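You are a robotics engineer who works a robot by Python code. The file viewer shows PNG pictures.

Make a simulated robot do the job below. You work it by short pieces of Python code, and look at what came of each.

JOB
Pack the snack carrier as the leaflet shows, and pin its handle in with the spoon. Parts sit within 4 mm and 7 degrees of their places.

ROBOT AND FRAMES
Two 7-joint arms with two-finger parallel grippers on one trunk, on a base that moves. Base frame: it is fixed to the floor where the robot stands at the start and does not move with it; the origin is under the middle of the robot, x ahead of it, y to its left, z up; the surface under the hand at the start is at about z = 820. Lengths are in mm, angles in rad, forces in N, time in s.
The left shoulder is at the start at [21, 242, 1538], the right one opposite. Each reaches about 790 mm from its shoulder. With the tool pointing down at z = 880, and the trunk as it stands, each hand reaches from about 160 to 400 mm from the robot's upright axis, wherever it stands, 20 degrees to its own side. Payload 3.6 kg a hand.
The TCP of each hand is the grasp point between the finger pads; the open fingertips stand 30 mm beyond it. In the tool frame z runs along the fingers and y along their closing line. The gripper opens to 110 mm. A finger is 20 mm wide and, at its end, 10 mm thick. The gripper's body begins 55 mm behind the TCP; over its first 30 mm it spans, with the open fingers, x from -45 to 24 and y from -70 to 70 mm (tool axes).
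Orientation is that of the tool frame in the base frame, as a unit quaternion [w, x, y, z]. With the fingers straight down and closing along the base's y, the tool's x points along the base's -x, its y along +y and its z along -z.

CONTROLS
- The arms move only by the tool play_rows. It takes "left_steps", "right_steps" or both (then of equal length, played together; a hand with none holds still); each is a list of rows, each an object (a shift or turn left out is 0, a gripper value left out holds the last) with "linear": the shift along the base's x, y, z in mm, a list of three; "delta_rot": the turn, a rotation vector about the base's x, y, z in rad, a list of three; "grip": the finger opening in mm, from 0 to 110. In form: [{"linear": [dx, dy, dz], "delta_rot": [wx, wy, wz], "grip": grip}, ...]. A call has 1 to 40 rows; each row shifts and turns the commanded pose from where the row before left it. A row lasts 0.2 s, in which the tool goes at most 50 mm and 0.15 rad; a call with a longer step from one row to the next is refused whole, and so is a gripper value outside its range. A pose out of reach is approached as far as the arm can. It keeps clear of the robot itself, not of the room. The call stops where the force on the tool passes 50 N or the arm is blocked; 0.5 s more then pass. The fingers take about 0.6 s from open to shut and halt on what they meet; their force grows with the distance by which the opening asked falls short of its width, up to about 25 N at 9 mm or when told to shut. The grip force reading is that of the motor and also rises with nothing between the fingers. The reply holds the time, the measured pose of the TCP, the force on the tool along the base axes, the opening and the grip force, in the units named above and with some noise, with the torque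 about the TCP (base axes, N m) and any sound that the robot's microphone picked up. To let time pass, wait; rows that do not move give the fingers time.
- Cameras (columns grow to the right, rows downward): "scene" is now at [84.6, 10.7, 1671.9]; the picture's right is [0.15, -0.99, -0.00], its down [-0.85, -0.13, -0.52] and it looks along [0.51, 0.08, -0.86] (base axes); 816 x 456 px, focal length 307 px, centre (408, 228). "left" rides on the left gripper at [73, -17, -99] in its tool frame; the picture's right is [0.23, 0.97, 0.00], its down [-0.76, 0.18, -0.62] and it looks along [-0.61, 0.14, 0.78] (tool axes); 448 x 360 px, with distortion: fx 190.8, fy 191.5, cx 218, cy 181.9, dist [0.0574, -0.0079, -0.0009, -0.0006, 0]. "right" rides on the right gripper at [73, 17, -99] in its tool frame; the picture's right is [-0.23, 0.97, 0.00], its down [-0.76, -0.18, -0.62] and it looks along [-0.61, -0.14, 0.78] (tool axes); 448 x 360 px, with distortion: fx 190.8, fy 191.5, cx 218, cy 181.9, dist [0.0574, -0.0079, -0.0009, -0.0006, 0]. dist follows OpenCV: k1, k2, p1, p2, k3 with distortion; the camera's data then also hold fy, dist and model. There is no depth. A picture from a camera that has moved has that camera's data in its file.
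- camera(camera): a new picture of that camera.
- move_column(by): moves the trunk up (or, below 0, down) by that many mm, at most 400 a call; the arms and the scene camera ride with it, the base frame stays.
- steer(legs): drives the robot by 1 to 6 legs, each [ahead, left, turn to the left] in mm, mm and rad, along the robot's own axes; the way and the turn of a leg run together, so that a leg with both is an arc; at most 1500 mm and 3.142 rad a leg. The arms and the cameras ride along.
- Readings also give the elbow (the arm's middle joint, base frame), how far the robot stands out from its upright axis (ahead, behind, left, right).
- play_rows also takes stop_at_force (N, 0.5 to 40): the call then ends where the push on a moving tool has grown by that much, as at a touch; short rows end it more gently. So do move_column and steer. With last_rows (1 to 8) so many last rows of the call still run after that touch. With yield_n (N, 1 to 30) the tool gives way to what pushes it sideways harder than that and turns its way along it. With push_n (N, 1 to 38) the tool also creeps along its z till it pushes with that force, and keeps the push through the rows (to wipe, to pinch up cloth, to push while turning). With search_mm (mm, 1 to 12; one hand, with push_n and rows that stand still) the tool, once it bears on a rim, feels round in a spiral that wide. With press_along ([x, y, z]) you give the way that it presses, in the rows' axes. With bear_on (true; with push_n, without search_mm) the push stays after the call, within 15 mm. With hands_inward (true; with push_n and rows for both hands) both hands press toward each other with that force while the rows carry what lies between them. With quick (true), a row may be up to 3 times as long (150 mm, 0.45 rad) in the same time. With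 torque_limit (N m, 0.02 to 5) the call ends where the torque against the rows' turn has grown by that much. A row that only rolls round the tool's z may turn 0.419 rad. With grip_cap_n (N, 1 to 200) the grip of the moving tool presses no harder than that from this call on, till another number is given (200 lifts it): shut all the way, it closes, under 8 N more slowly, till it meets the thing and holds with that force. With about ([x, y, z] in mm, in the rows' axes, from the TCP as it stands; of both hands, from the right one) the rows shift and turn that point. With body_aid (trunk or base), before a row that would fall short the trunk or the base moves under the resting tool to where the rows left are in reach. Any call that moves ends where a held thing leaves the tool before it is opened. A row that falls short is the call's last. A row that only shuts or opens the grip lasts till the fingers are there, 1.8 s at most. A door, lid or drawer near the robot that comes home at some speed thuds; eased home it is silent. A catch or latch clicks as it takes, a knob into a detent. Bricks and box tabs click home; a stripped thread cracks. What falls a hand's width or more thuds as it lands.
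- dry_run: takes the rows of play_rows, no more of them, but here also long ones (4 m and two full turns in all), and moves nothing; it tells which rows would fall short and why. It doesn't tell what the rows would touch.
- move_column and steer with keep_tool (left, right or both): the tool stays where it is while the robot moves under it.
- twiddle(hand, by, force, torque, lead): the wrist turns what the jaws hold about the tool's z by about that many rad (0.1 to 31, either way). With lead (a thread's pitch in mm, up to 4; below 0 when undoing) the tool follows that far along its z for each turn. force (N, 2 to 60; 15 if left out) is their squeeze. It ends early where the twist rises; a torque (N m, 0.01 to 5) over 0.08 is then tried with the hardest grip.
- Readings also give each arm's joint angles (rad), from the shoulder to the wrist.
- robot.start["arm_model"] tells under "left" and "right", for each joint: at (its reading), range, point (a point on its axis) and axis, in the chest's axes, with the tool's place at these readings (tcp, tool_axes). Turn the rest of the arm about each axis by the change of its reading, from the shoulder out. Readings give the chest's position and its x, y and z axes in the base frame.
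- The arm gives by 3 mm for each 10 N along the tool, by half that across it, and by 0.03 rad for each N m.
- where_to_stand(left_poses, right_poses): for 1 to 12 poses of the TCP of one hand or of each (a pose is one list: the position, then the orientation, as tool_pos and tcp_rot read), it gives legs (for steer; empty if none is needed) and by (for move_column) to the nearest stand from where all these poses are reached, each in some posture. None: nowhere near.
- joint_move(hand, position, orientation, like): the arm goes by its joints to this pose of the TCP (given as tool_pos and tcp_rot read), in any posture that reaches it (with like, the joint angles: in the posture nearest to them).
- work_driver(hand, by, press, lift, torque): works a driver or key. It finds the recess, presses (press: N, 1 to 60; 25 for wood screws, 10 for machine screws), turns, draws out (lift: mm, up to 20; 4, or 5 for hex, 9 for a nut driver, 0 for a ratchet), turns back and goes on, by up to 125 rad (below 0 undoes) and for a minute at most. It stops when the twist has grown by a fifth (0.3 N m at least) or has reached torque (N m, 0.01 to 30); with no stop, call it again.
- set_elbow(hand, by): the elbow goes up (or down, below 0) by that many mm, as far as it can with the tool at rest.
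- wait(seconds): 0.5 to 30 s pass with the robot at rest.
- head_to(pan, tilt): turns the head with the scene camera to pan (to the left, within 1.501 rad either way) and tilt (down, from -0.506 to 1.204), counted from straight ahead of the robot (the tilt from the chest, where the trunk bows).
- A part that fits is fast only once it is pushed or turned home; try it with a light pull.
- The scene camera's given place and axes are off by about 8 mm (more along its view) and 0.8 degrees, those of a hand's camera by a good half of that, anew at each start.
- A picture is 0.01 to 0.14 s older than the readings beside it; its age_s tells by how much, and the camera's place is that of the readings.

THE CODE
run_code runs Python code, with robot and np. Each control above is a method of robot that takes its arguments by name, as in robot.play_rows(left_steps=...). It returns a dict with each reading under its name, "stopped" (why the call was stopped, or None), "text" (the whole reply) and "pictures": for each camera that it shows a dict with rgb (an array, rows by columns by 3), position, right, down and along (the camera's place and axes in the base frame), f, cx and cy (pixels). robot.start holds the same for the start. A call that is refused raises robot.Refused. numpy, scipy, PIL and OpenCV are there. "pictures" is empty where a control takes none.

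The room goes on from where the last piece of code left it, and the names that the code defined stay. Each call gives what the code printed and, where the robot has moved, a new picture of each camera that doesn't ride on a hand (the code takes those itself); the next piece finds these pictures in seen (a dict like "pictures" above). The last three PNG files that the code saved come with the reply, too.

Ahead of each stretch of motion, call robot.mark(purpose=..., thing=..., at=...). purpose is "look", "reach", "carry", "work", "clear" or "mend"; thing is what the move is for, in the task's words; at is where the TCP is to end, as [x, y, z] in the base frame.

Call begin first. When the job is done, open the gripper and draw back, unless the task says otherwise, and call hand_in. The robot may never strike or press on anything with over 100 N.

Request:
begin()

```text
The code runs in /workdir/runs/start0.
time_s: 0.0
left_tool_pos: [446.7, 159.0, 1155.7]
left_tcp_rot: [0.0, 0.0, 1.0, 0.0]
left_contact_force: [0.2, -0.1, 0.0]
left_wrist_torque: [-0.01, -0.01, 0.01]
left_width: 110.1
left_finger_force: 0.1
left_joint angles: [0.429, -0.044, -0.216, 1.518, 1.061, -2.531, 1.243]
left_elbow: [175.4, 223.4, 1266.9]
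right_tool_pos: [452.9, -272.3, 1199.6]
right_tcp_rot: [0.0, 0.0, 1.0, 0.0]
right_contact_force: [0.5, 0.5, -0.3]
right_wrist_torque: [0.0, 0.02, 0.01]
right_width: 110.0
right_finger_force: 0.1
right_joint angles: [0.527, -0.234, 0.353, 1.609, 1.567, 2.716, 1.587]
right_elbow: [196.5, -179.9, 1286.0]
trunk travel left (down, up): [-651.0, 112.0]
robot x, y, heading: [-1.8, 1.8, -0.006]
stands out: [503.0, 283.0, 297.0, 342.0]
chest position: [1.0, 0.1, 1539.9]
chest axes: [[1.0, 0.0, -0.0033], [0.0, 1.0, 0.0], [0.0033, 0.0, 1.0]]
head pan, tilt: [0.147, 1.028]
at 0 s; pictures: scene
```

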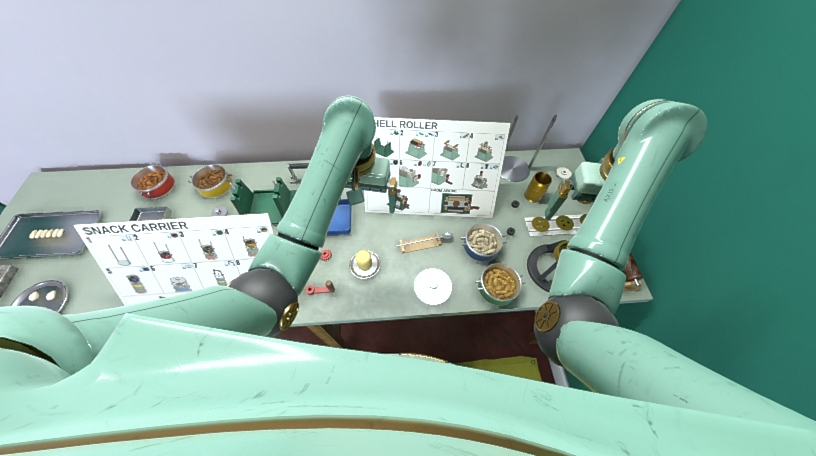

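```python
import cv2, json
from PIL import Image
print({k:v for k,v in robot.start.items() if k not in('pictures','text')})
def save(p,name,s=2,box=None):
    im=p['rgb'] if isinstance(p,dict) else p
    if box: im=im[box[1]:box[3],box[0]:box[2]]
    im=cv2.resize(im,None,fx=s,fy=s,interpolation=cv2.INTER_CUBIC)
    Image.fromarray(im).save(name)
S0=robot.camera(camera='scene')['pictures']['scene']
L0=robot.camera(camera='left')['pictures']['left']
R0=robot.camera(camera='right')['pictures']['right']
print({k:v for k,v in L0.items() if k!='rgb'})
save(S0,'s.png',2);save(L0,'l.png',3);save(R0,'r.png',3)
```

```text
{'stopped': None, 'time_s': 0.0, 'left_tool_pos': [446.7, 159.0, 1155.7], 'left_tcp_rot': [0.0, 0.0, 1.0, 0.0], 'left_contact_force': [0.2, -0.1, 0.0], 'left_wrist_torque': [-0.01, -0.01, 0.01], 'left_width': 110.1, 'left_finger_force': 0.1, 'left_joint angles': [0.429, -0.044, -0.216, 1.518, 1.061, -2.531, 1.243], 'left_elbow': [175.4, 223.4, 1266.9], 'right_tool_pos': [452.9, -272.3, 1199.6], 'right_tcp_rot': [0.0, 0.0, 1.0, 0.0], 'right_contact_force': [0.5, 0.5, -0.3], 'right_wrist_torque': [0.0, 0.02, 0.01], 'right_width': 110.0, 'right_finger_force': 0.1, 'right_joint angles': [0.527, -0.234, 0.353, 1.609, 1.567, 2.716, 1.587], 'right_elbow': [196.5, -179.9, 1286.0], 'trunk travel left (down, up)': [-651.0, 112.0], 'robot x, y, heading': [-1.8, 1.8, -0.006], 'stands out': [503.0, 283.0, 297.0, 342.0], 'chest position': [1.0, 0.1, 1539.9], 'chest axes': [[1.0, 0.0, -0.0033], [0.0, 1.0, 0.0], [0.0033, 0.0, 1.0]], 'head pan, tilt': [0.147, 1.028], 'arm_model': {'left': {'at': [0.42848, -0.04381, -0.21572, 1.51861, 1.06151, -2.53055, 1.24215], 'range': [[-1.15192, 2.96706], [-0.40143, 2.56563], [-2.56563, 2.56563], [0.03491, 2.51327], [-2.86234, 2.86234], [-2.86234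, 2.86234], [-3.00197, 3.00197]], 'point': [[19.4, 173.7, -1.7], [19.4, 241.7, -1.7], [58.3, 237.6, -86.8], [174.8, 221.8, -273.1], [269.0, 201.0, -266.4], [446.2, 158.7, -194.6], [446.4, 158.7, -249.6]], 'axis': [[0.0, -1.0, 0.0], [0.9094, 0.0, 0.4159], [-0.4155, 0.0438, 0.9085], [-0.2124, -0.9759, -0.0501], [-0.9049, 0.2158, -0.3668], [-0.8211, -0.2794, 0.4977], [-0.0031, 0.0002, 1.0]], 'slides': [False, False, False, False, False, False, False], 'tcp': [446.8, 158.7, -384.6], 'tool_axes': [[-1.0, -0.0001, -0.0031], [-0.0001, 1.0, -0.0002], [0.0031, -0.0002, -1.0]]}, 'right': {'at': [0.52744, -0.23335, 0.35308, 1.60937, 1.56678, 2.71626, 1.58563], 'range': [[-1.15192, 2.96706], [-0.40143, 2.56563], [-2.56563, 2.56563], [0.03491, 2.51327], [-2.86234, 2.86234], [-2.86234, 2.86234], [-3.00197, 3.00197]], 'point': [[19.4, -173.7, -1.7], [19.4, -241.7, -1.7], [65.3, -220.0, -80.4], [197.1, -179.3, -252.2], [289.0, -204.8, -236.1], [451.8, -272.3, -150.8], [452.0, -272.3, -205.8]], 'axis': [[0.0, -1.0, 0.0], [-0.8639, 0.0, -0.5036], [0.49, 0.2313, -0.8405], [-0.1894, -0.9129, -0.3616], [0.8314, -0.3451, 0.4356], [0.8676, 0.0131, -0.4971], [0.0035, 0.0004, -1.0]], 'slides': [False, False, False, False, False, False, False], 'tcp': [452.4, -272.3, -340.8], 'tool_axes': [[-1.0, -0.0001, -0.0035], [-0.0001, 1.0, 0.0004], [0.0035, 0.0004, -1.0]]}}}
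{'position': array([ 374.7,  142.6, 1255.2]), 'right': array([-0.2269,  0.9739,  0.001 ]), 'down': array([0.7626, 0.1769, 0.6222]), 'along': array([ 0.6058,  0.1419, -0.7828]), 'f': 190.8, 'cx': 218.0, 'cy': 181.9, 'fy': 191.5, 'dist': array([ 0.0574, -0.0079, -0.0009, -0.0006,  0.    ]), 'model': 'radial', 'age_s': 0.025}
at 0 s; pictures: s.png, l.png, r.png
```

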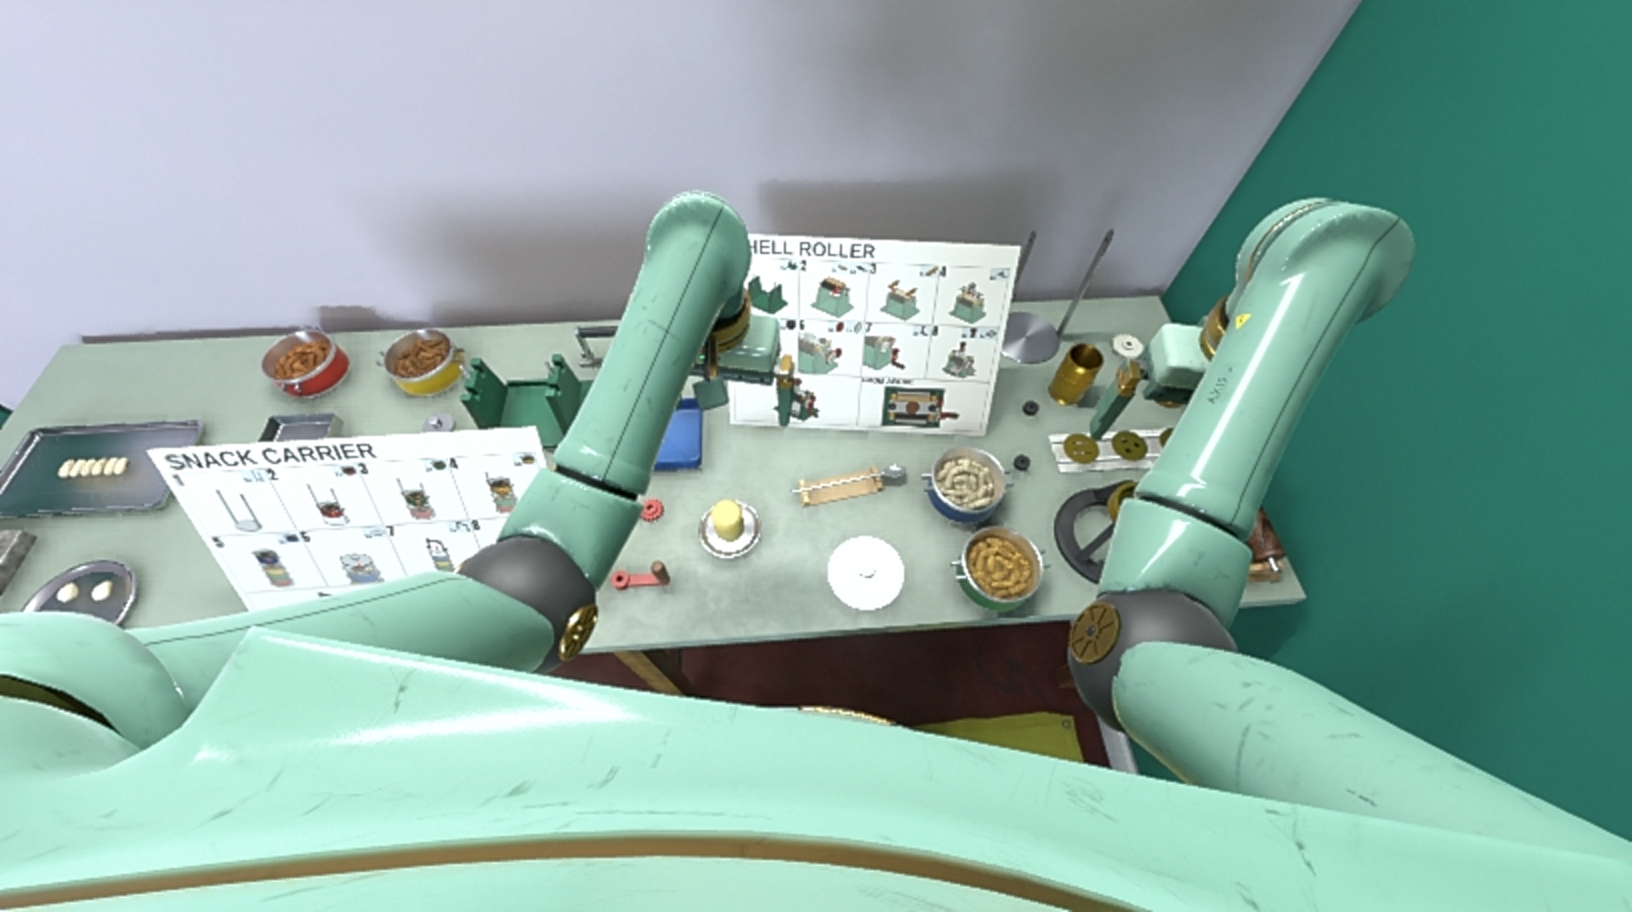

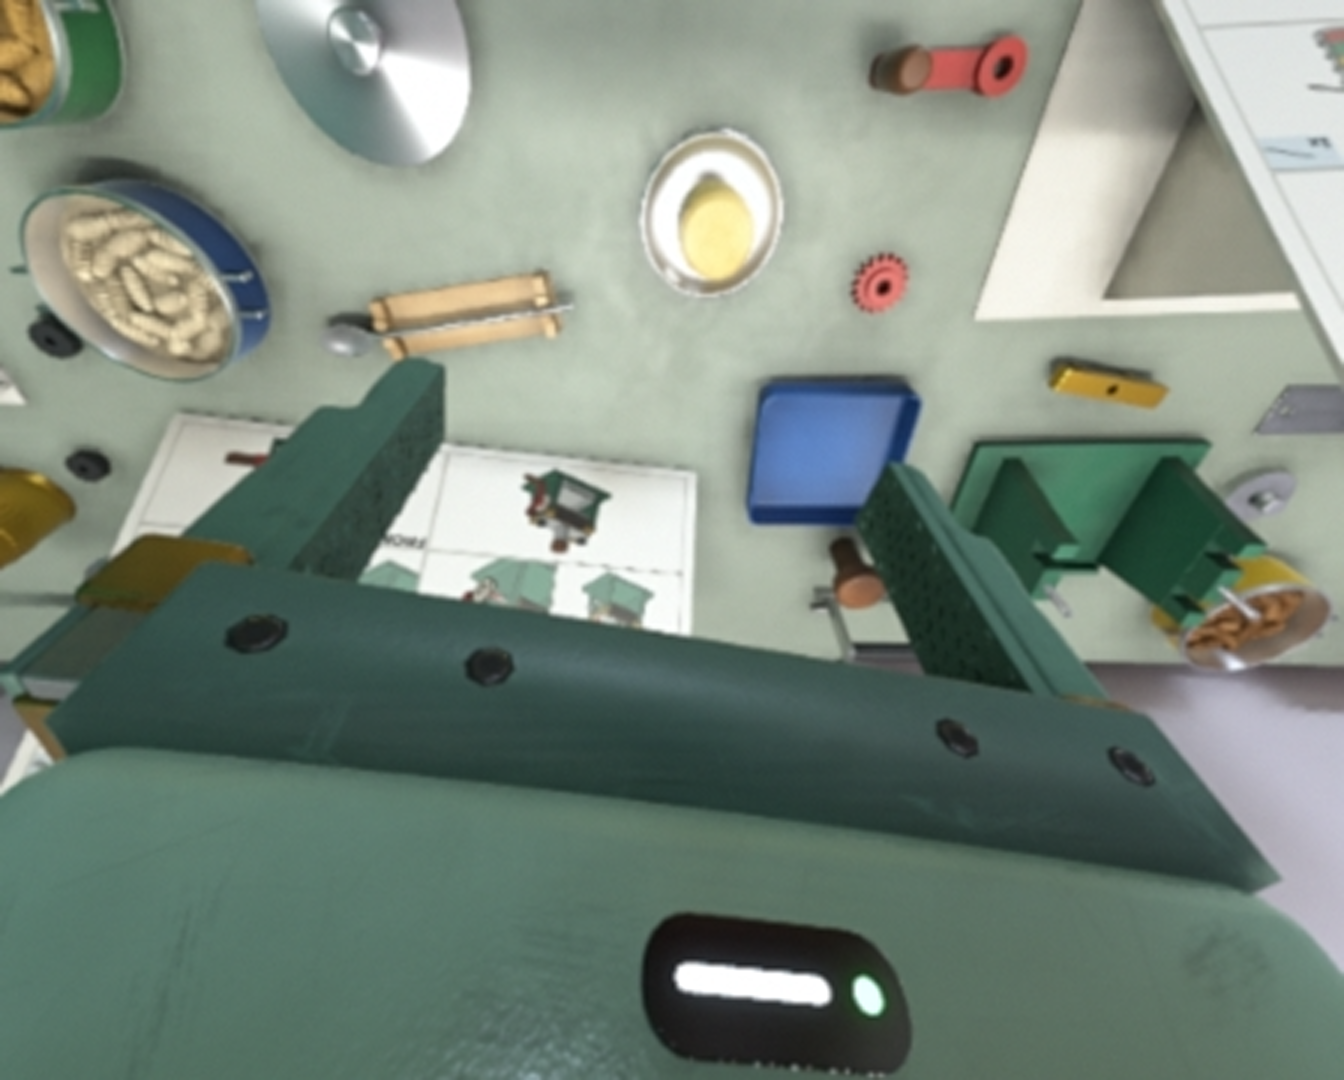

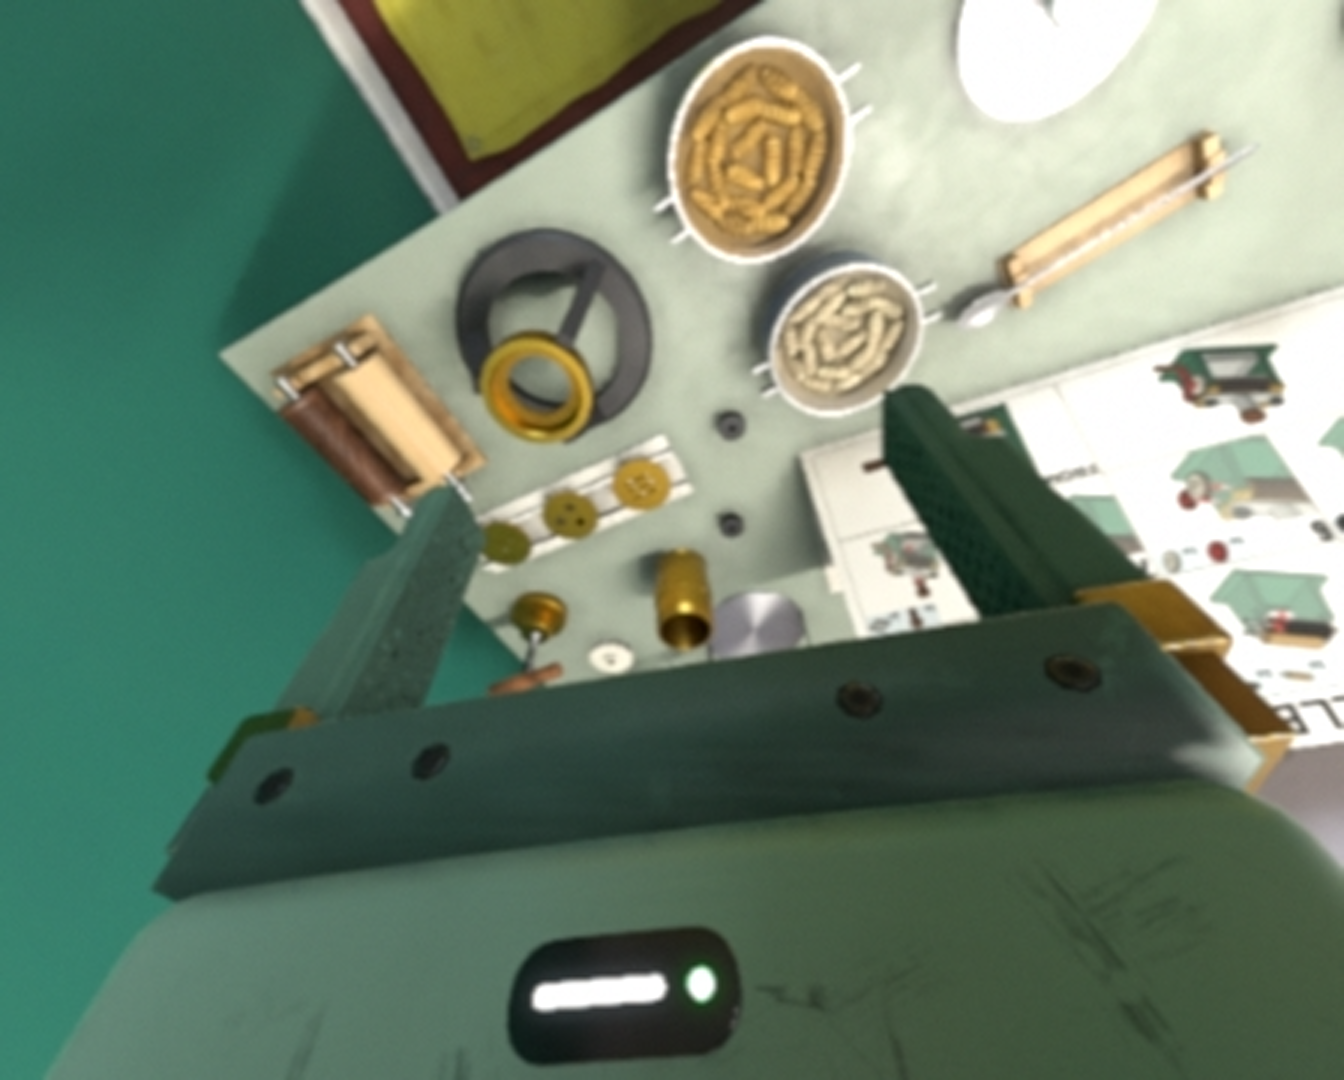

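```python
def shot(cam,n=4):
    ps=[robot.camera(camera=cam)['pictures'][cam] for i in range(n)]
    p=dict(ps[-1]); p['rgb']=np.mean([q['rgb'].astype(float) for q in ps],0).round().astype(np.uint8)
    for k in('position','right','down','along'): p[k]=np.mean([q[k] for q in ps],0)
    return p
S0=shot('scene',6)
print({k:v for k,v in S0.items() if k!='rgb'})
save(S0,'a.png',7,(70,200,290,320));save(S0,'b.png',7,(440,100,660,320));save(S0,'c.png',6,(110,130,380,260))
```

```text
{'position': array([  84.6,   10.7, 1671.9]), 'right': array([ 1.463e-01, -9.892e-01, -1.000e-04]), 'down': array([-0.8471, -0.1252, -0.5165]), 'along': array([ 0.5109,  0.0756, -0.8563]), 'f': 307.4, 'cx': 408.0, 'cy': 228.0, 'age_s': 0.036}
at 0 s; pictures: a.png, b.png, c.png
```

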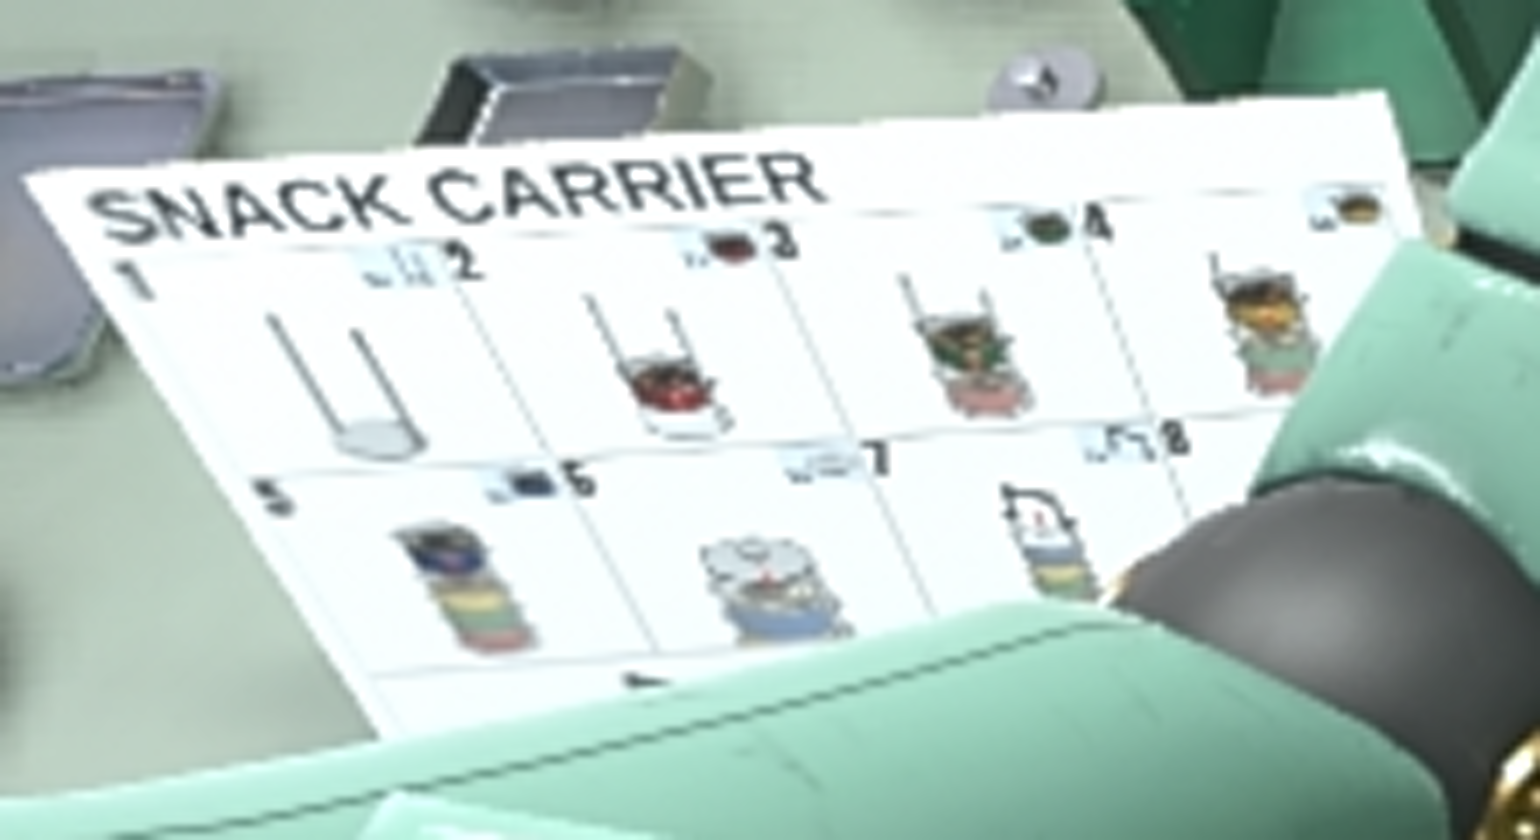

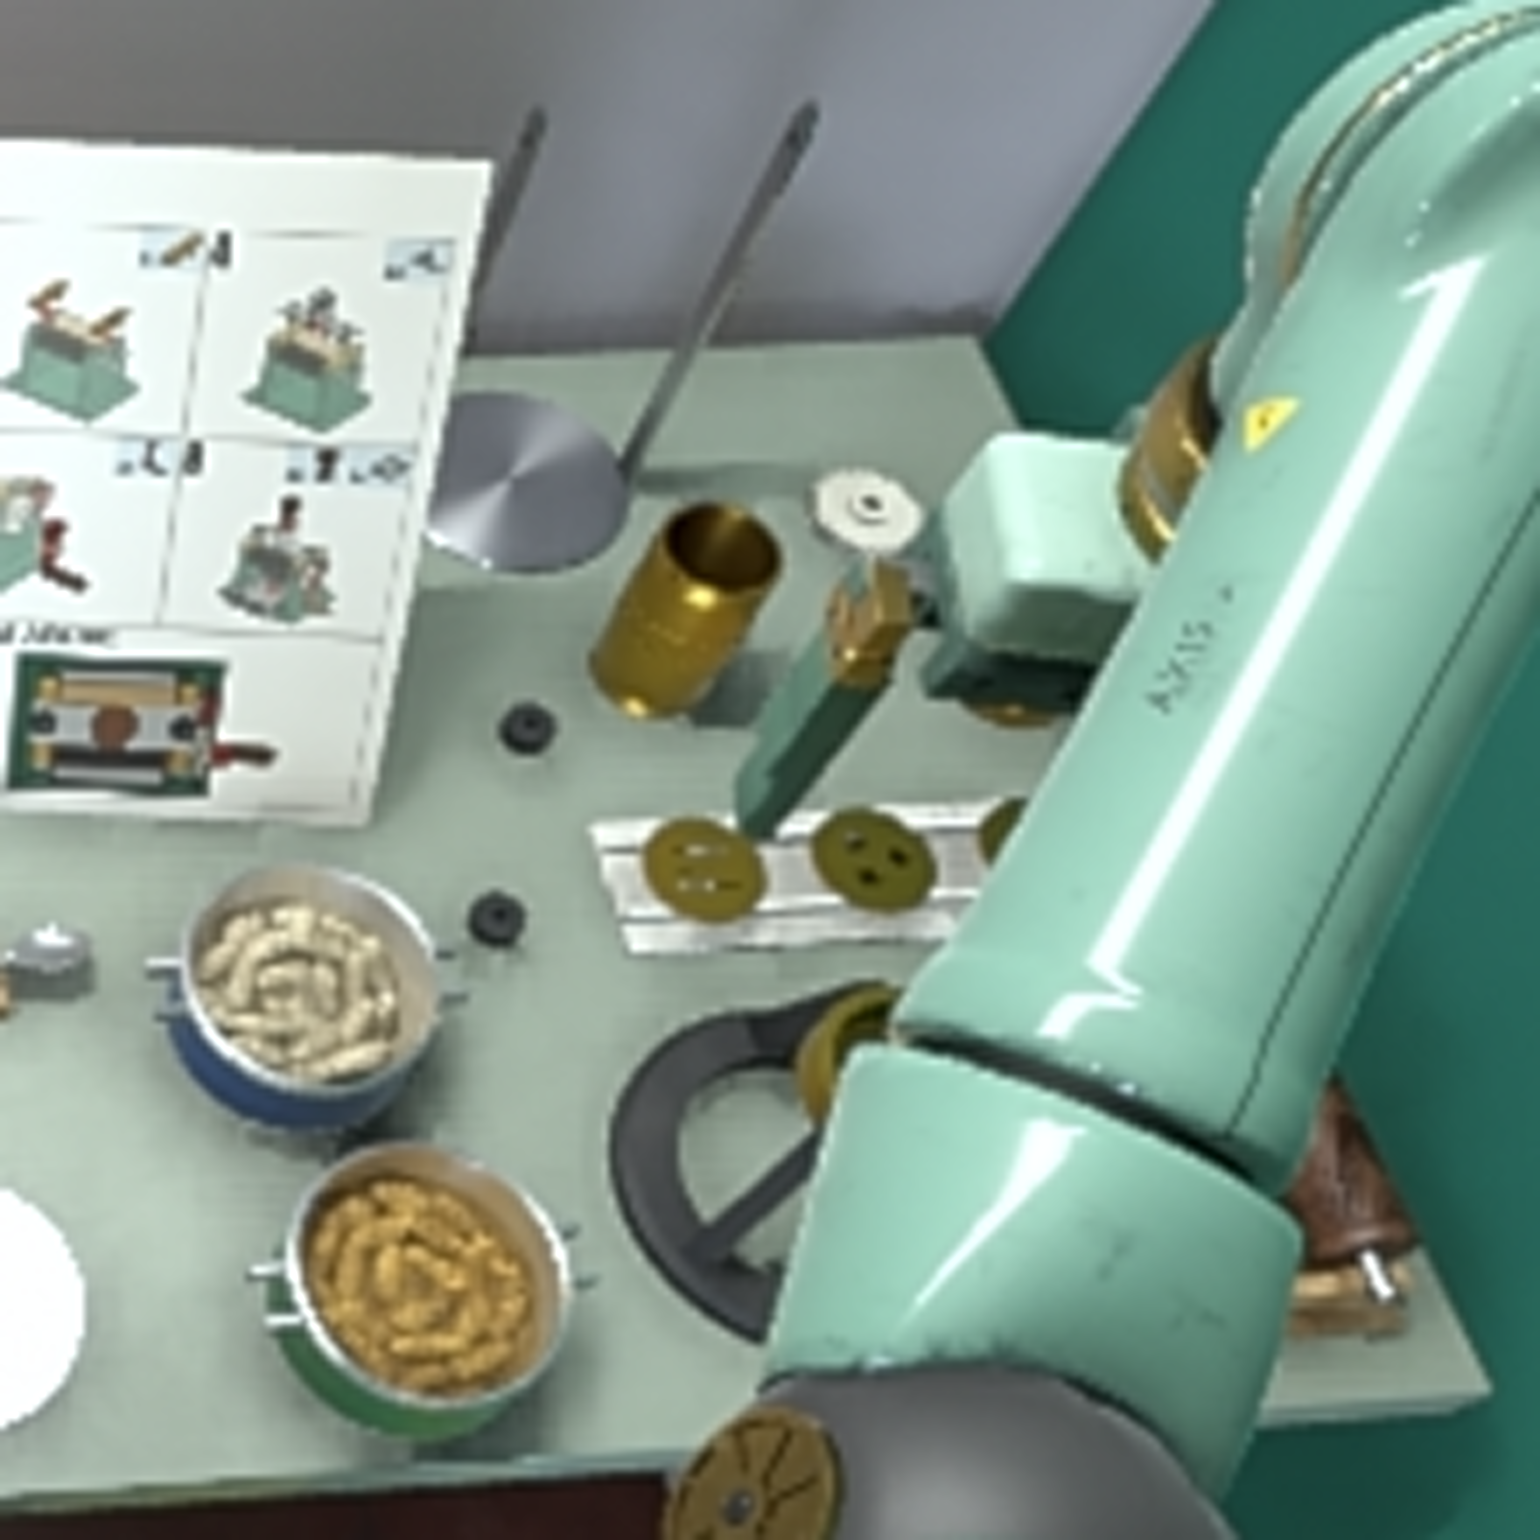

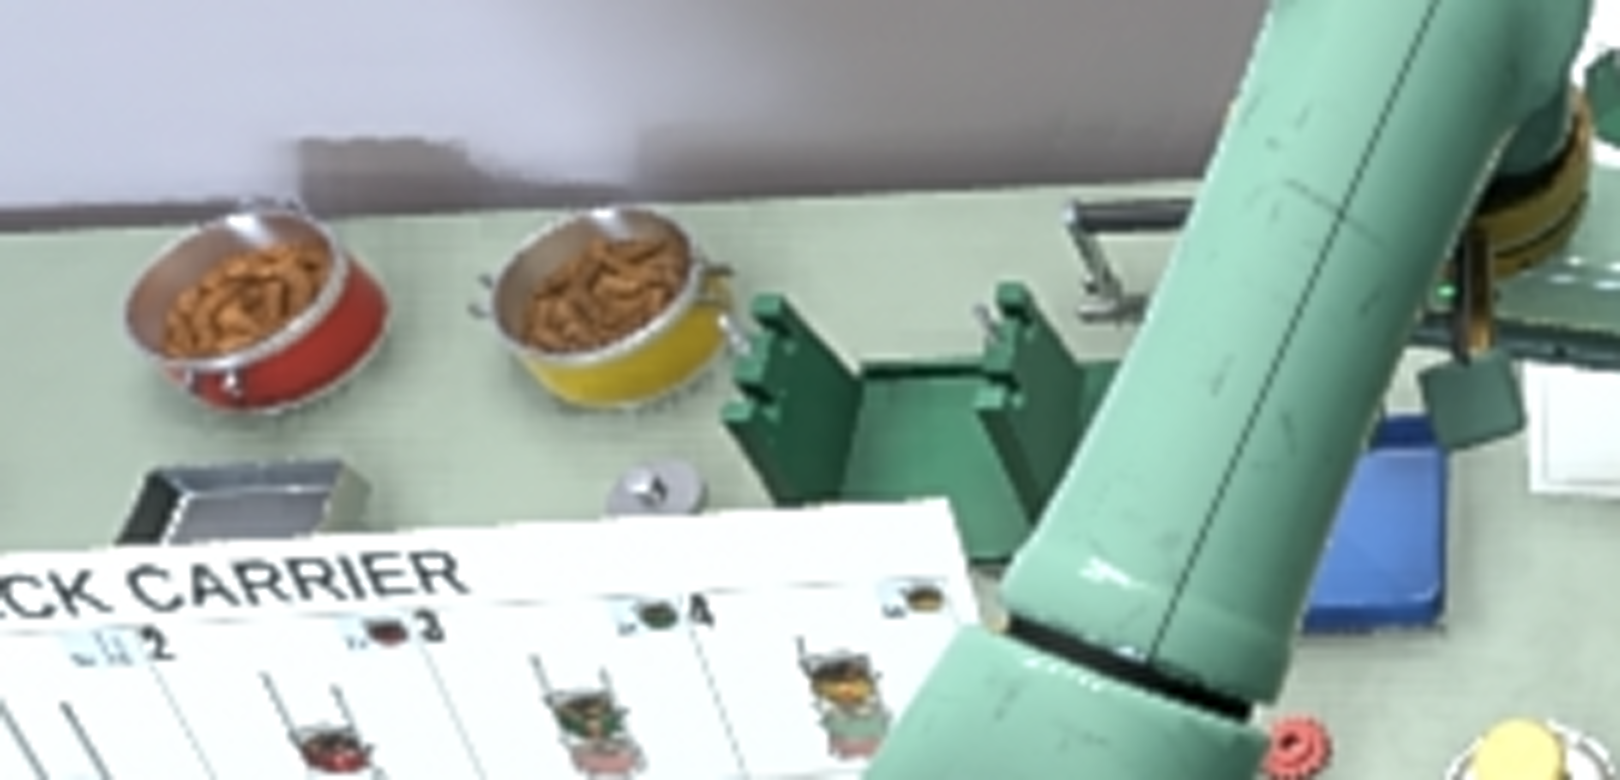

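```python
from scipy.spatial.transform import Rotation as Rot, Slerp
np.set_printoptions(precision=3,suppress=True,linewidth=160)
def K(p): return np.array([[p['f'],0,p['cx']],[0,p.get('fy',p['f']),p['cy']],[0,0,1.]])
def D(p): return np.array(p.get('dist',np.zeros(5)),float)
def CR(p): return np.array([p['right'],p['down'],p['along']],float).T
def ray(p,u,v):
    x=cv2.undistortPointsIter(np.array([[[u,v]]],float),K(p),D(p),None,None,(3,50,1e-9))[0,0]
    d=CR(p)@np.array([x[0],x[1],1]); return d/np.linalg.norm(d)
def onz(p,u,v,z):
    d=ray(p,u,v); o=np.array(p['position']); return o+d*(z-o[2])/d[2]
def proj(p,X):
    X=np.atleast_2d(np.array(X,float)); Xc=(X-p['position'])@CR(p)
    x=Xc[:,0]/Xc[:,2];y=Xc[:,1]/Xc[:,2];k1,k2,p1,p2,k3=D(p);r2=x*x+y*y
    c=1+k1*r2+k2*r2**2+k3*r2**3
    xd=x*c+2*p1*x*y+p2*(r2+2*x*x); yd=y*c+p1*(r2+2*y*y)+2*p2*x*y
    k=K(p); uv=np.c_[k[0,0]*xd+k[0,2],k[1,1]*yd+k[1,2]]
    uv[(Xc[:,2]<=1)|((r2>5)&(k1!=0))]=-1e4
    return uv
def tri(obs):
    A=np.zeros((3,3));b=np.zeros(3)
    for p,u,v in obs:
        d=ray(p,u,v);M=np.eye(3)-np.outer(d,d);A+=M;b+=M@p['position']
    X=np.linalg.solve(A,b)
    return X,[ (proj(p,X)[0]-[u,v]).round(1) for p,u,v in obs]
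def ortho(p,z,xr,yr,s=1.):
    xs=np.arange(xr[1],xr[0],-1/s);ys=np.arange(yr[1],yr[0],-1/s)
    Y,X=np.meshgrid(ys,xs);uv=proj(p,np.c_[X.ravel(),Y.ravel(),np.full(X.size,z)]).astype(np.float32)
    return cv2.remap(p['rgb'],uv[:,0].reshape(X.shape),uv[:,1].reshape(X.shape),cv2.INTER_CUBIC)
def grid(im,xr,yr,s,st=100):
    im=im.copy()
    for x in range(int(np.ceil(xr[0]/st))*st,int(xr[1]),st):
        r=int((xr[1]-x)*s);cv2.line(im,(0,r),(im.shape[1],r),(255,0,255),1);cv2.putText(im,str(x),(2,r-2),0,.45,(200,0,0),1)
    for y in range(int(np.ceil(yr[0]/st))*st,int(yr[1]),st):
        c=int((yr[1]-y)*s);cv2.line(im,(c,0),(c,im.shape[0]),(255,0,255),1);cv2.putText(im,str(y),(c+2,12),0,.45,(200,0,0),1)
    return im
Image.fromarray(grid(ortho(S0,820,(200,1000),(-700,1600),.8),(200,1000),(-700,1600),.8)).save('a.png')
for n,u,v,z in [('frame',440+522/7,100+482/7,823),('post r foot',440+627/7,100+478/7,823),('blue',440+310/7,100+978/7,875),('green',440+430/7,100+1270/7,875),('red',110+238/6,130+290/6,875),('yellow',110+597/6,130+285/6,875),('lid',433,286,825),('spoon',447,237,840)]:
    print(n,onz(S0,u,v,z))
F=onz(S0,440+627/7,100+478/7,823)
for z in range(1000,1150,20): print(z,onz(S0,440+808/7,100+105/7,z),onz(S0,440+540/7,100+108/7,z))
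```

```text
frame [ 897.208 -262.099  823.   ]
post r foot [ 908.019 -316.383  823.   ]
blue [ 553.025 -148.183  875.   ]
green [ 428.369 -197.187  875.   ]
red [625.809 966.79  875.   ]
yellow [658.569 769.942 875.   ]
lid [406.9   -14.582 825.   ]
spoon [566.365 -40.436 840.   ]
1000 [ 984.312 -344.963 1000.   ] [ 963.819 -220.69  1000.   ]
1020 [ 957.531 -334.376 1020.   ] [ 937.648 -213.802 1020.   ]
1040 [ 930.75  -323.789 1040.   ] [ 911.477 -206.915 1040.   ]
1060 [ 903.969 -313.203 1060.   ] [ 885.305 -200.027 1060.   ]
1080 [ 877.188 -302.616 1080.   ] [ 859.134 -193.139 1080.   ]
1100 [ 850.407 -292.029 1100.   ] [ 832.963 -186.252 1100.   ]
1120 [ 823.625 -281.442 1120.   ] [ 806.792 -179.364 1120.   ]
1140 [ 796.844 -270.855 1140.   ] [ 780.621 -172.477 1140.   ]
at 0 s; pictures: a.png
```

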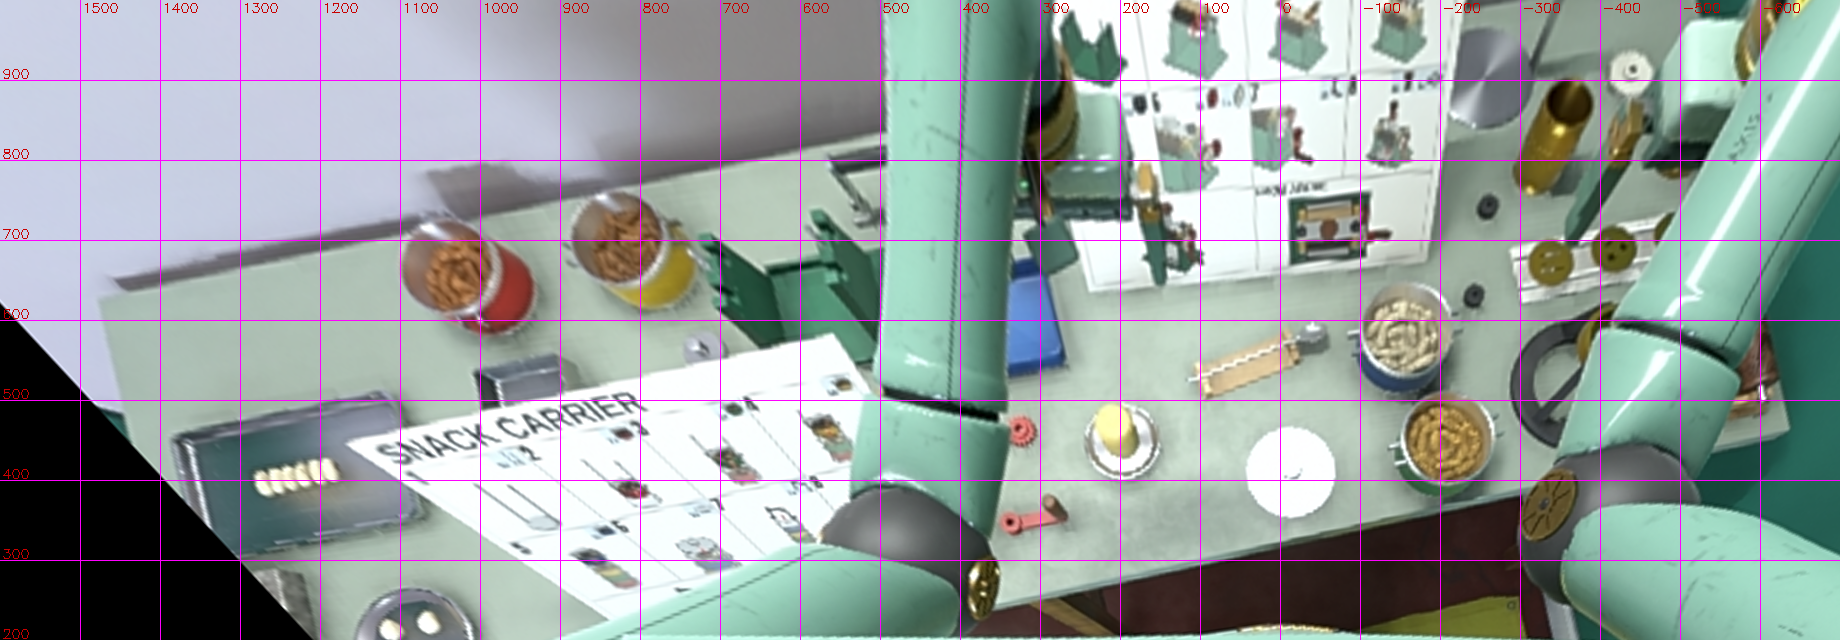

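```python
AM=robot.start['arm_model']
def q2R(q): return Rot.from_quat([q[1],q[2],q[3],q[0]]).as_matrix()
def R2q(R):
    q=Rot.from_matrix(R).as_quat(); return [float(q[3]),float(q[0]),float(q[1]),float(q[2])]
def Rz(a): return Rot.from_rotvec([0,0,a]).as_matrix()
def Rv(v): return Rot.from_rotvec(v).as_matrix()
RD=np.diag([-1.,1,-1])
for n,u,v in [('FR',1306/2,598/2),('BR',1161/2,296/2),('BL',62/2,346/2),('F1',590/2,648/2),('F2',1080/2,613/2),('B2',630/2,317/2),('SR bl',731/2,423/2),('SR br',986/2,435/2)]:
    print(n,onz(S0,u,v,820))
for z in (870,1130):
  for a in (0.2,0.2+1.57,0.2-1.57):
    P=[850,-270,z]+R2q(Rz(a)@RD)
    for h in('left','right'):
        r=robot.where_to_stand(**{h+'_poses':[P]}); print(z,a,h,r['text'])
print(r.keys())
print([m for m in dir(robot) if not m.startswith('_')])
```

```text
FR [ 461.663 -636.922  820.   ]
BR [1044.489 -516.667  820.   ]
BL [ 623.379 1473.173  820.   ]
F1 [245.822 345.687 820.   ]
F2 [ 392.693 -317.859  820.   ]
B2 [842.802 475.161 820.   ]
SR bl [635.843 235.954 820.   ]
SR br [ 674.032 -186.001  820.   ]
870 0.2 left legs: [[300.0, -375.0, 0.0], [0.0, 0.0, -0.262]]
by: -300.0
870 0.2 right legs: [[225.0, -75.0, 0.0], [0.0, 0.0, 0.524]]
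by: -300.0
870 1.77 left legs: [[300.0, -375.0, 0.0], [0.0, 0.0, -0.262]]
by: -300.0
870 1.77 right legs: [[225.0, -75.0, 0.0], [0.0, 0.0, 0.524]]
by: -300.0
870 -1.37 left legs: [[300.0, -375.0, 0.0], [0.0, 0.0, -0.262]]
by: -300.0
870 -1.37 right legs: [[225.0, -75.0, 0.0], [0.0, 0.0, 0.524]]
by: -300.0
1130 0.2 left legs: [[300.0, -300.0, 0.0], [0.0, 0.0, -0.262]]
by: -300.0
1130 0.2 right legs: [[225.0, -150.0, 0.0], [0.0, 0.0, 0.524]]
by: -200.0
1130 1.77 left legs: [[300.0, -300.0, 0.0], [0.0, 0.0, -0.262]]
by: -300.0
1130 1.77 right legs: [[225.0, -150.0, 0.0], [0.0, 0.0, 0.524]]
by: -200.0
1130 -1.37 left legs: [[300.0, -300.0, 0.0], [0.0, 0.0, -0.262]]
by: -300.0
1130 -1.37 right legs: [[225.0, -150.0, 0.0], [0.0, 0.0, 0.524]]
by: -200.0
dict_keys(['stopped', 'text', 'legs', 'by', 'pictures'])
['Refused', 'start']
at 0 s; pictures: scene
```

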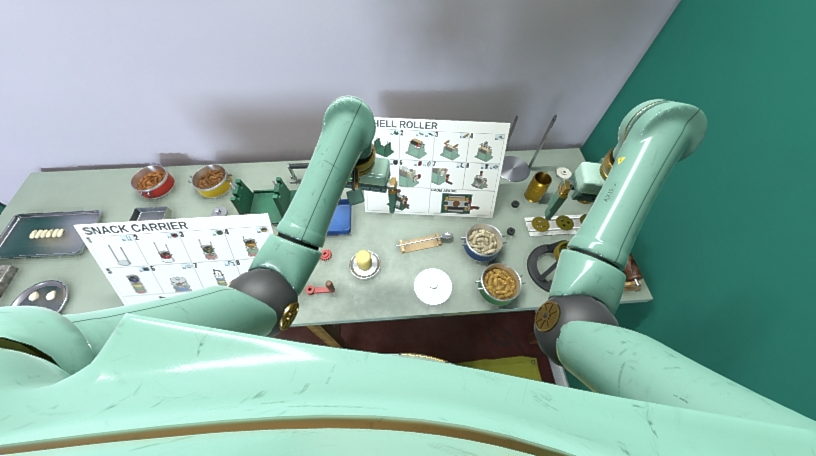

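```python
TA=0.21
RT=Rz(TA)
def W(u,v,z): return RT@np.array([u,v,z],float)
def U(p): return RT.T@np.array(p,float)
import time
def stand(h,poses):
    r=robot.where_to_stand(**{h+'_poses':[list(map(float,p))+R2q(R) for p,R in poses]})
    if r.get('legs') is None: return r['text']
    x,y,a=cur['robot x, y, heading']
    for l in r['legs']:
        x+=l[0]*np.cos(a)-l[1]*np.sin(a);y+=l[0]*np.sin(a)+l[1]*np.cos(a);a+=l[2]
    return U([x,y,0])[:2].round(),round(a-TA,2),r['by']
cur=robot.start
for v in(-443,815,616):
  for u in (760,813,860,900):
    for h in('left','right'):
        t=time.time();print(u,v,h,stand(h,[(W(u,v,868),RT@RD)]),round(time.time()-t,1))
```

```text
760 -443 left (array([ 211., -428.]), -0.48, -300.0) 0.6
760 -443 right (array([ 202., -119.]), 0.31, -300.0) 0.7
813 -443 left (array([ 227., -355.]), -0.74, -300.0) 0.5
813 -443 right (array([ 202., -119.]), 0.83, -300.0) 0.7
860 -443 left (array([ 227., -355.]), -1.26, -300.0) 0.6
860 -443 right (array([ 227., -355.]), 0.83, -300.0) 0.6
900 -443 left (array([ 227., -355.]), -1.26, -300.0) 0.5
900 -443 right (array([ 227., -355.]), 0.83, -300.0) 0.6
760 815 left (array([200., 572.]), -0.22, -300.0) 0.8
760 815 right (array([175., 808.]), 0.31, -400.0) 0.6
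813 815 left (array([217., 645.]), -0.48, -300.0) 1.8
813 815 right (array([159., 735.]), 0.83, -400.0) 0.6
860 815 left (array([217., 645.]), -0.74, -300.0) 0.6
860 815 right (array([175., 808.]), 0.83, -400.0) 0.5
900 815 left (array([217., 645.]), -0.74, -300.0) 0.7
900 815 right (array([217., 645.]), 1.35, -300.0) 0.5
760 616 left (array([ 95., 442.]), -0.48, -400.0) 0.7
760 616 right (array([217., 645.]), 0.31, -300.0) 0.7
813 616 left (array([111., 515.]), -0.74, -400.0) 0.7
813 616 right (array([200., 572.]), 0.83, -300.0) 0.6
860 616 left (array([200., 572.]), -0.74, -300.0) 0.7
860 616 right (array([217., 645.]), 0.83, -300.0) 0.6
900 616 left (array([200., 572.]), -1.26, -300.0) 0.6
900 616 right (array([200., 572.]), 1.35, -300.0) 0.6
at 0 s; pictures: scene
```

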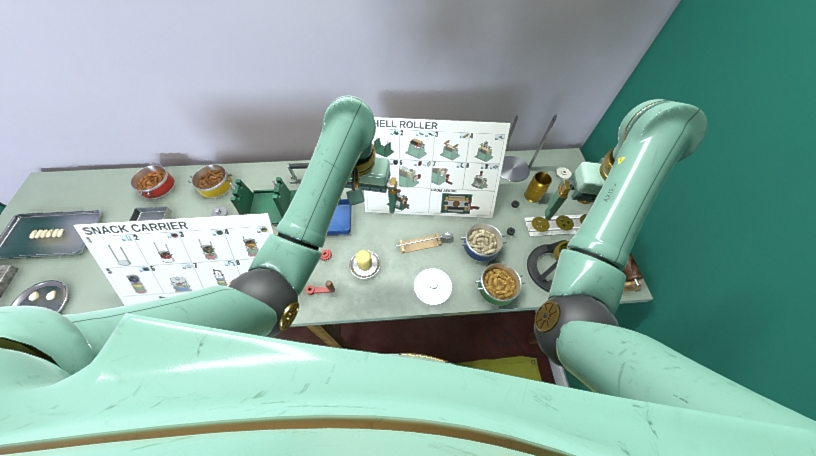

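```python
from scipy.optimize import least_squares
def fk(h,q):
    m=AM[h];R=np.eye(3);t=np.zeros(3);pts=[]
    for i in range(7):
        p=np.array(m['point'][i]);a=np.array(m['axis'][i]);a=a/np.linalg.norm(a)
        pts.append(R@p+t)
        th=q[i]-m['at'][i];Kx=np.array([[0,-a[2],a[1]],[a[2],0,-a[0]],[-a[1],a[0],0]])
        Ri=np.eye(3)+np.sin(th)*Kx+(1-np.cos(th))*Kx@Kx
        t=t+R@(p-Ri@p);R=R@Ri
    return R@np.array(m['tcp'])+t,R@np.array(m['tool_axes']).T,np.array(pts)
def ik(h,p,R,q0,w=1.0):
    lo,hi=np.array(AM[h]['range']).T
    q0=np.clip(q0,lo+1e-3,hi-1e-3)
    def f(q):
        a,b,_=fk(h,q);return np.r_[a-p,300*Rot.from_matrix(b@R.T).as_rotvec(),w*(q-q0)]
    s=least_squares(f,q0,bounds=(lo,hi),max_nfev=60);return s.x,np.linalg.norm(s.fun[:6])
print(fk('right',np.zeros(7)))
def onplane(p,u,v,P,n):
    d=ray(p,u,v);o=np.array(p['position']);return o+d*((P-o)@n)/(d@n)
bl=onz(S0,731/2,423/2,822);br=onz(S0,986/2,435/2,822);e=(bl-br)/np.linalg.norm(bl-br)
tr=onplane(S0,440+493/7,100+162/7,br,e);print('SR',U(bl),U(br),U(tr),np.linalg.norm(tr-br),np.linalg.norm(bl-br))
for z in(1060,1080,1100,1120):
    a=onz(S0,70+22/7,200+172/7,z);b=onz(S0,70+1385/7,200+92/7,z);print(z,U(a),U(b),np.linalg.norm(a-b))
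L0=shot('left');R0=shot('right')
print('stand foot',U(onz(L0,976/3,320/3,822)),U(onz(L0,1082/3,0,822)))
for n,o in dict(knob1=[(S0,440+497/7-.5,100+915/7-.5),(R0,730/3-.5,424/3-.5)],knob2=[(S0,440+527/7-.5,100+725/7-.5),(R0,731/3-.5,524/3-.5)],gear=[(S0,652/2-.5,509/2-.5),(L0,884/3-.5,288/3-.5)],crank=[(S0,620/2-.5,579/2-.5),(L0,1004/3-.5,67/3-.5)],corner=[(S0,440+1490/7-.5,100+1390/7-.5),(R0,220/3-.5,354/3-.5)],brass=[(S0,440+724/7-.5,100+548/7-.5),(R0,685/3-.5,630/3-.5)],fr=[(S0,440+522/7-.5,100+482/7-.5),(R0,758/3-.5,628/3-.5)]).items():
    X,r=tri(o);print(n,U(X),r)
```

```text
(array([  19.504, -241.77 , -791.758]), array([[-1., -0.,  0.],
       [-0.,  1.,  0.],
       [-0.,  0., -1.]]), array([[  19.4  , -173.7  ,   -1.7  ],
       [  19.4  , -241.7  ,   -1.7  ],
       [  19.451, -241.656,  -95.356],
       [  48.671, -241.653, -313.734],
       [  19.528, -241.704, -405.961],
       [  19.529, -241.725, -601.757],
       [  19.527, -241.728, -656.757]]))
SR [669.685  97.975 822.   ] [ 619.193 -321.683  822.   ] [ 765.463 -339.282 1082.984] 299.6948508377898 422.6851503423439
1060 [ 512.17   751.157 1060.   ] [ 515.961  301.83  1060.   ] 449.3423852716059
1080 [ 498.207  726.371 1080.   ] [ 501.874  291.731 1080.   ] 434.6555937935341
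1100 [ 484.244  701.585 1100.   ] [ 487.787  281.631 1100.   ] 419.96880231546226
1120 [ 470.281  676.799 1120.   ] [ 473.701  271.531 1120.   ] 405.28201083739054
stand foot [528.514 297.561 822.   ] [366.872 289.523 822.   ]
knob1 [ 563.817 -367.505  822.44 ] [array([0.2, 0.9]), array([0.6, 1. ])]
knob2 [ 669.279 -406.598  821.787] [array([-0.1,  0.8]), array([0.2, 0.8])]
gear [493.434 205.59  872.644] [array([0.1, 0.1]), array([0.1, 0.1])]
crank [393.157 242.466 862.319] [array([0.7, 0.3]), array([1.2, 0.5])]
corner [ 328.641 -742.596  796.257] [array([ 1.3, -0.3]), array([ 1.2, -0.6])]
brass [ 697.957 -475.668  915.965] [array([-0.2,  0.3]), array([-0. ,  0.4])]
fr [ 799.188 -426.67   848.67 ] [array([-0.4,  0.8]), array([-0. ,  0.9])]
at 0 s; pictures: none, as the robot has not moved
```

```python
def zoom(p,box,s,name=None,st=10,pts=None,lines=None):
    im=p['rgb'][box[1]:box[3],box[0]:box[2]]
    im=cv2.resize(im,None,fx=s,fy=s,interpolation=cv2.INTER_CUBIC).copy()
    T=lambda uv:((np.atleast_2d(uv)-[box[0],box[1]]+.5)*s-.5)
    for x in range(-(-box[0]//st)*st,box[2],st):
        c=int(T([x,0])[0,0]);cv2.line(im,(c,0),(c,8),(255,0,255),1);cv2.putText(im,str(x),(c-10,20),0,.4,(255,0,255),1)
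    for y in range(-(-box[1]//st)*st,box[3],st):
        r=int(T([0,y])[0,1]);cv2.line(im,(0,r),(8,r),(255,0,255),1);cv2.putText(im,str(y),(10,r+4),0,.4,(255,0,255),1)
    if pts is not None:
        for q in T(proj(p,pts)):
            if abs(q).max()<1e4: cv2.circle(im,(int(round(q[0])),int(round(q[1]))),2,(255,0,0),-1)
    if lines is not None:
        for l in lines:
            q=T(proj(p,l))
            if abs(q).max()<2e4: cv2.polylines(im,[np.round(q).astype(np.int32)],False,(255,0,0),1)
    if name: Image.fromarray(im).save(name)
    return im
zoom(R0,(205,0,430,150),7,'a.png');zoom(L0,(0,0,205,135),8,'b.png');zoom(S0,(390,215,530,315),10,'c.png');
```

```text
at 0 s; pictures: a.png, b.png, c.png
```

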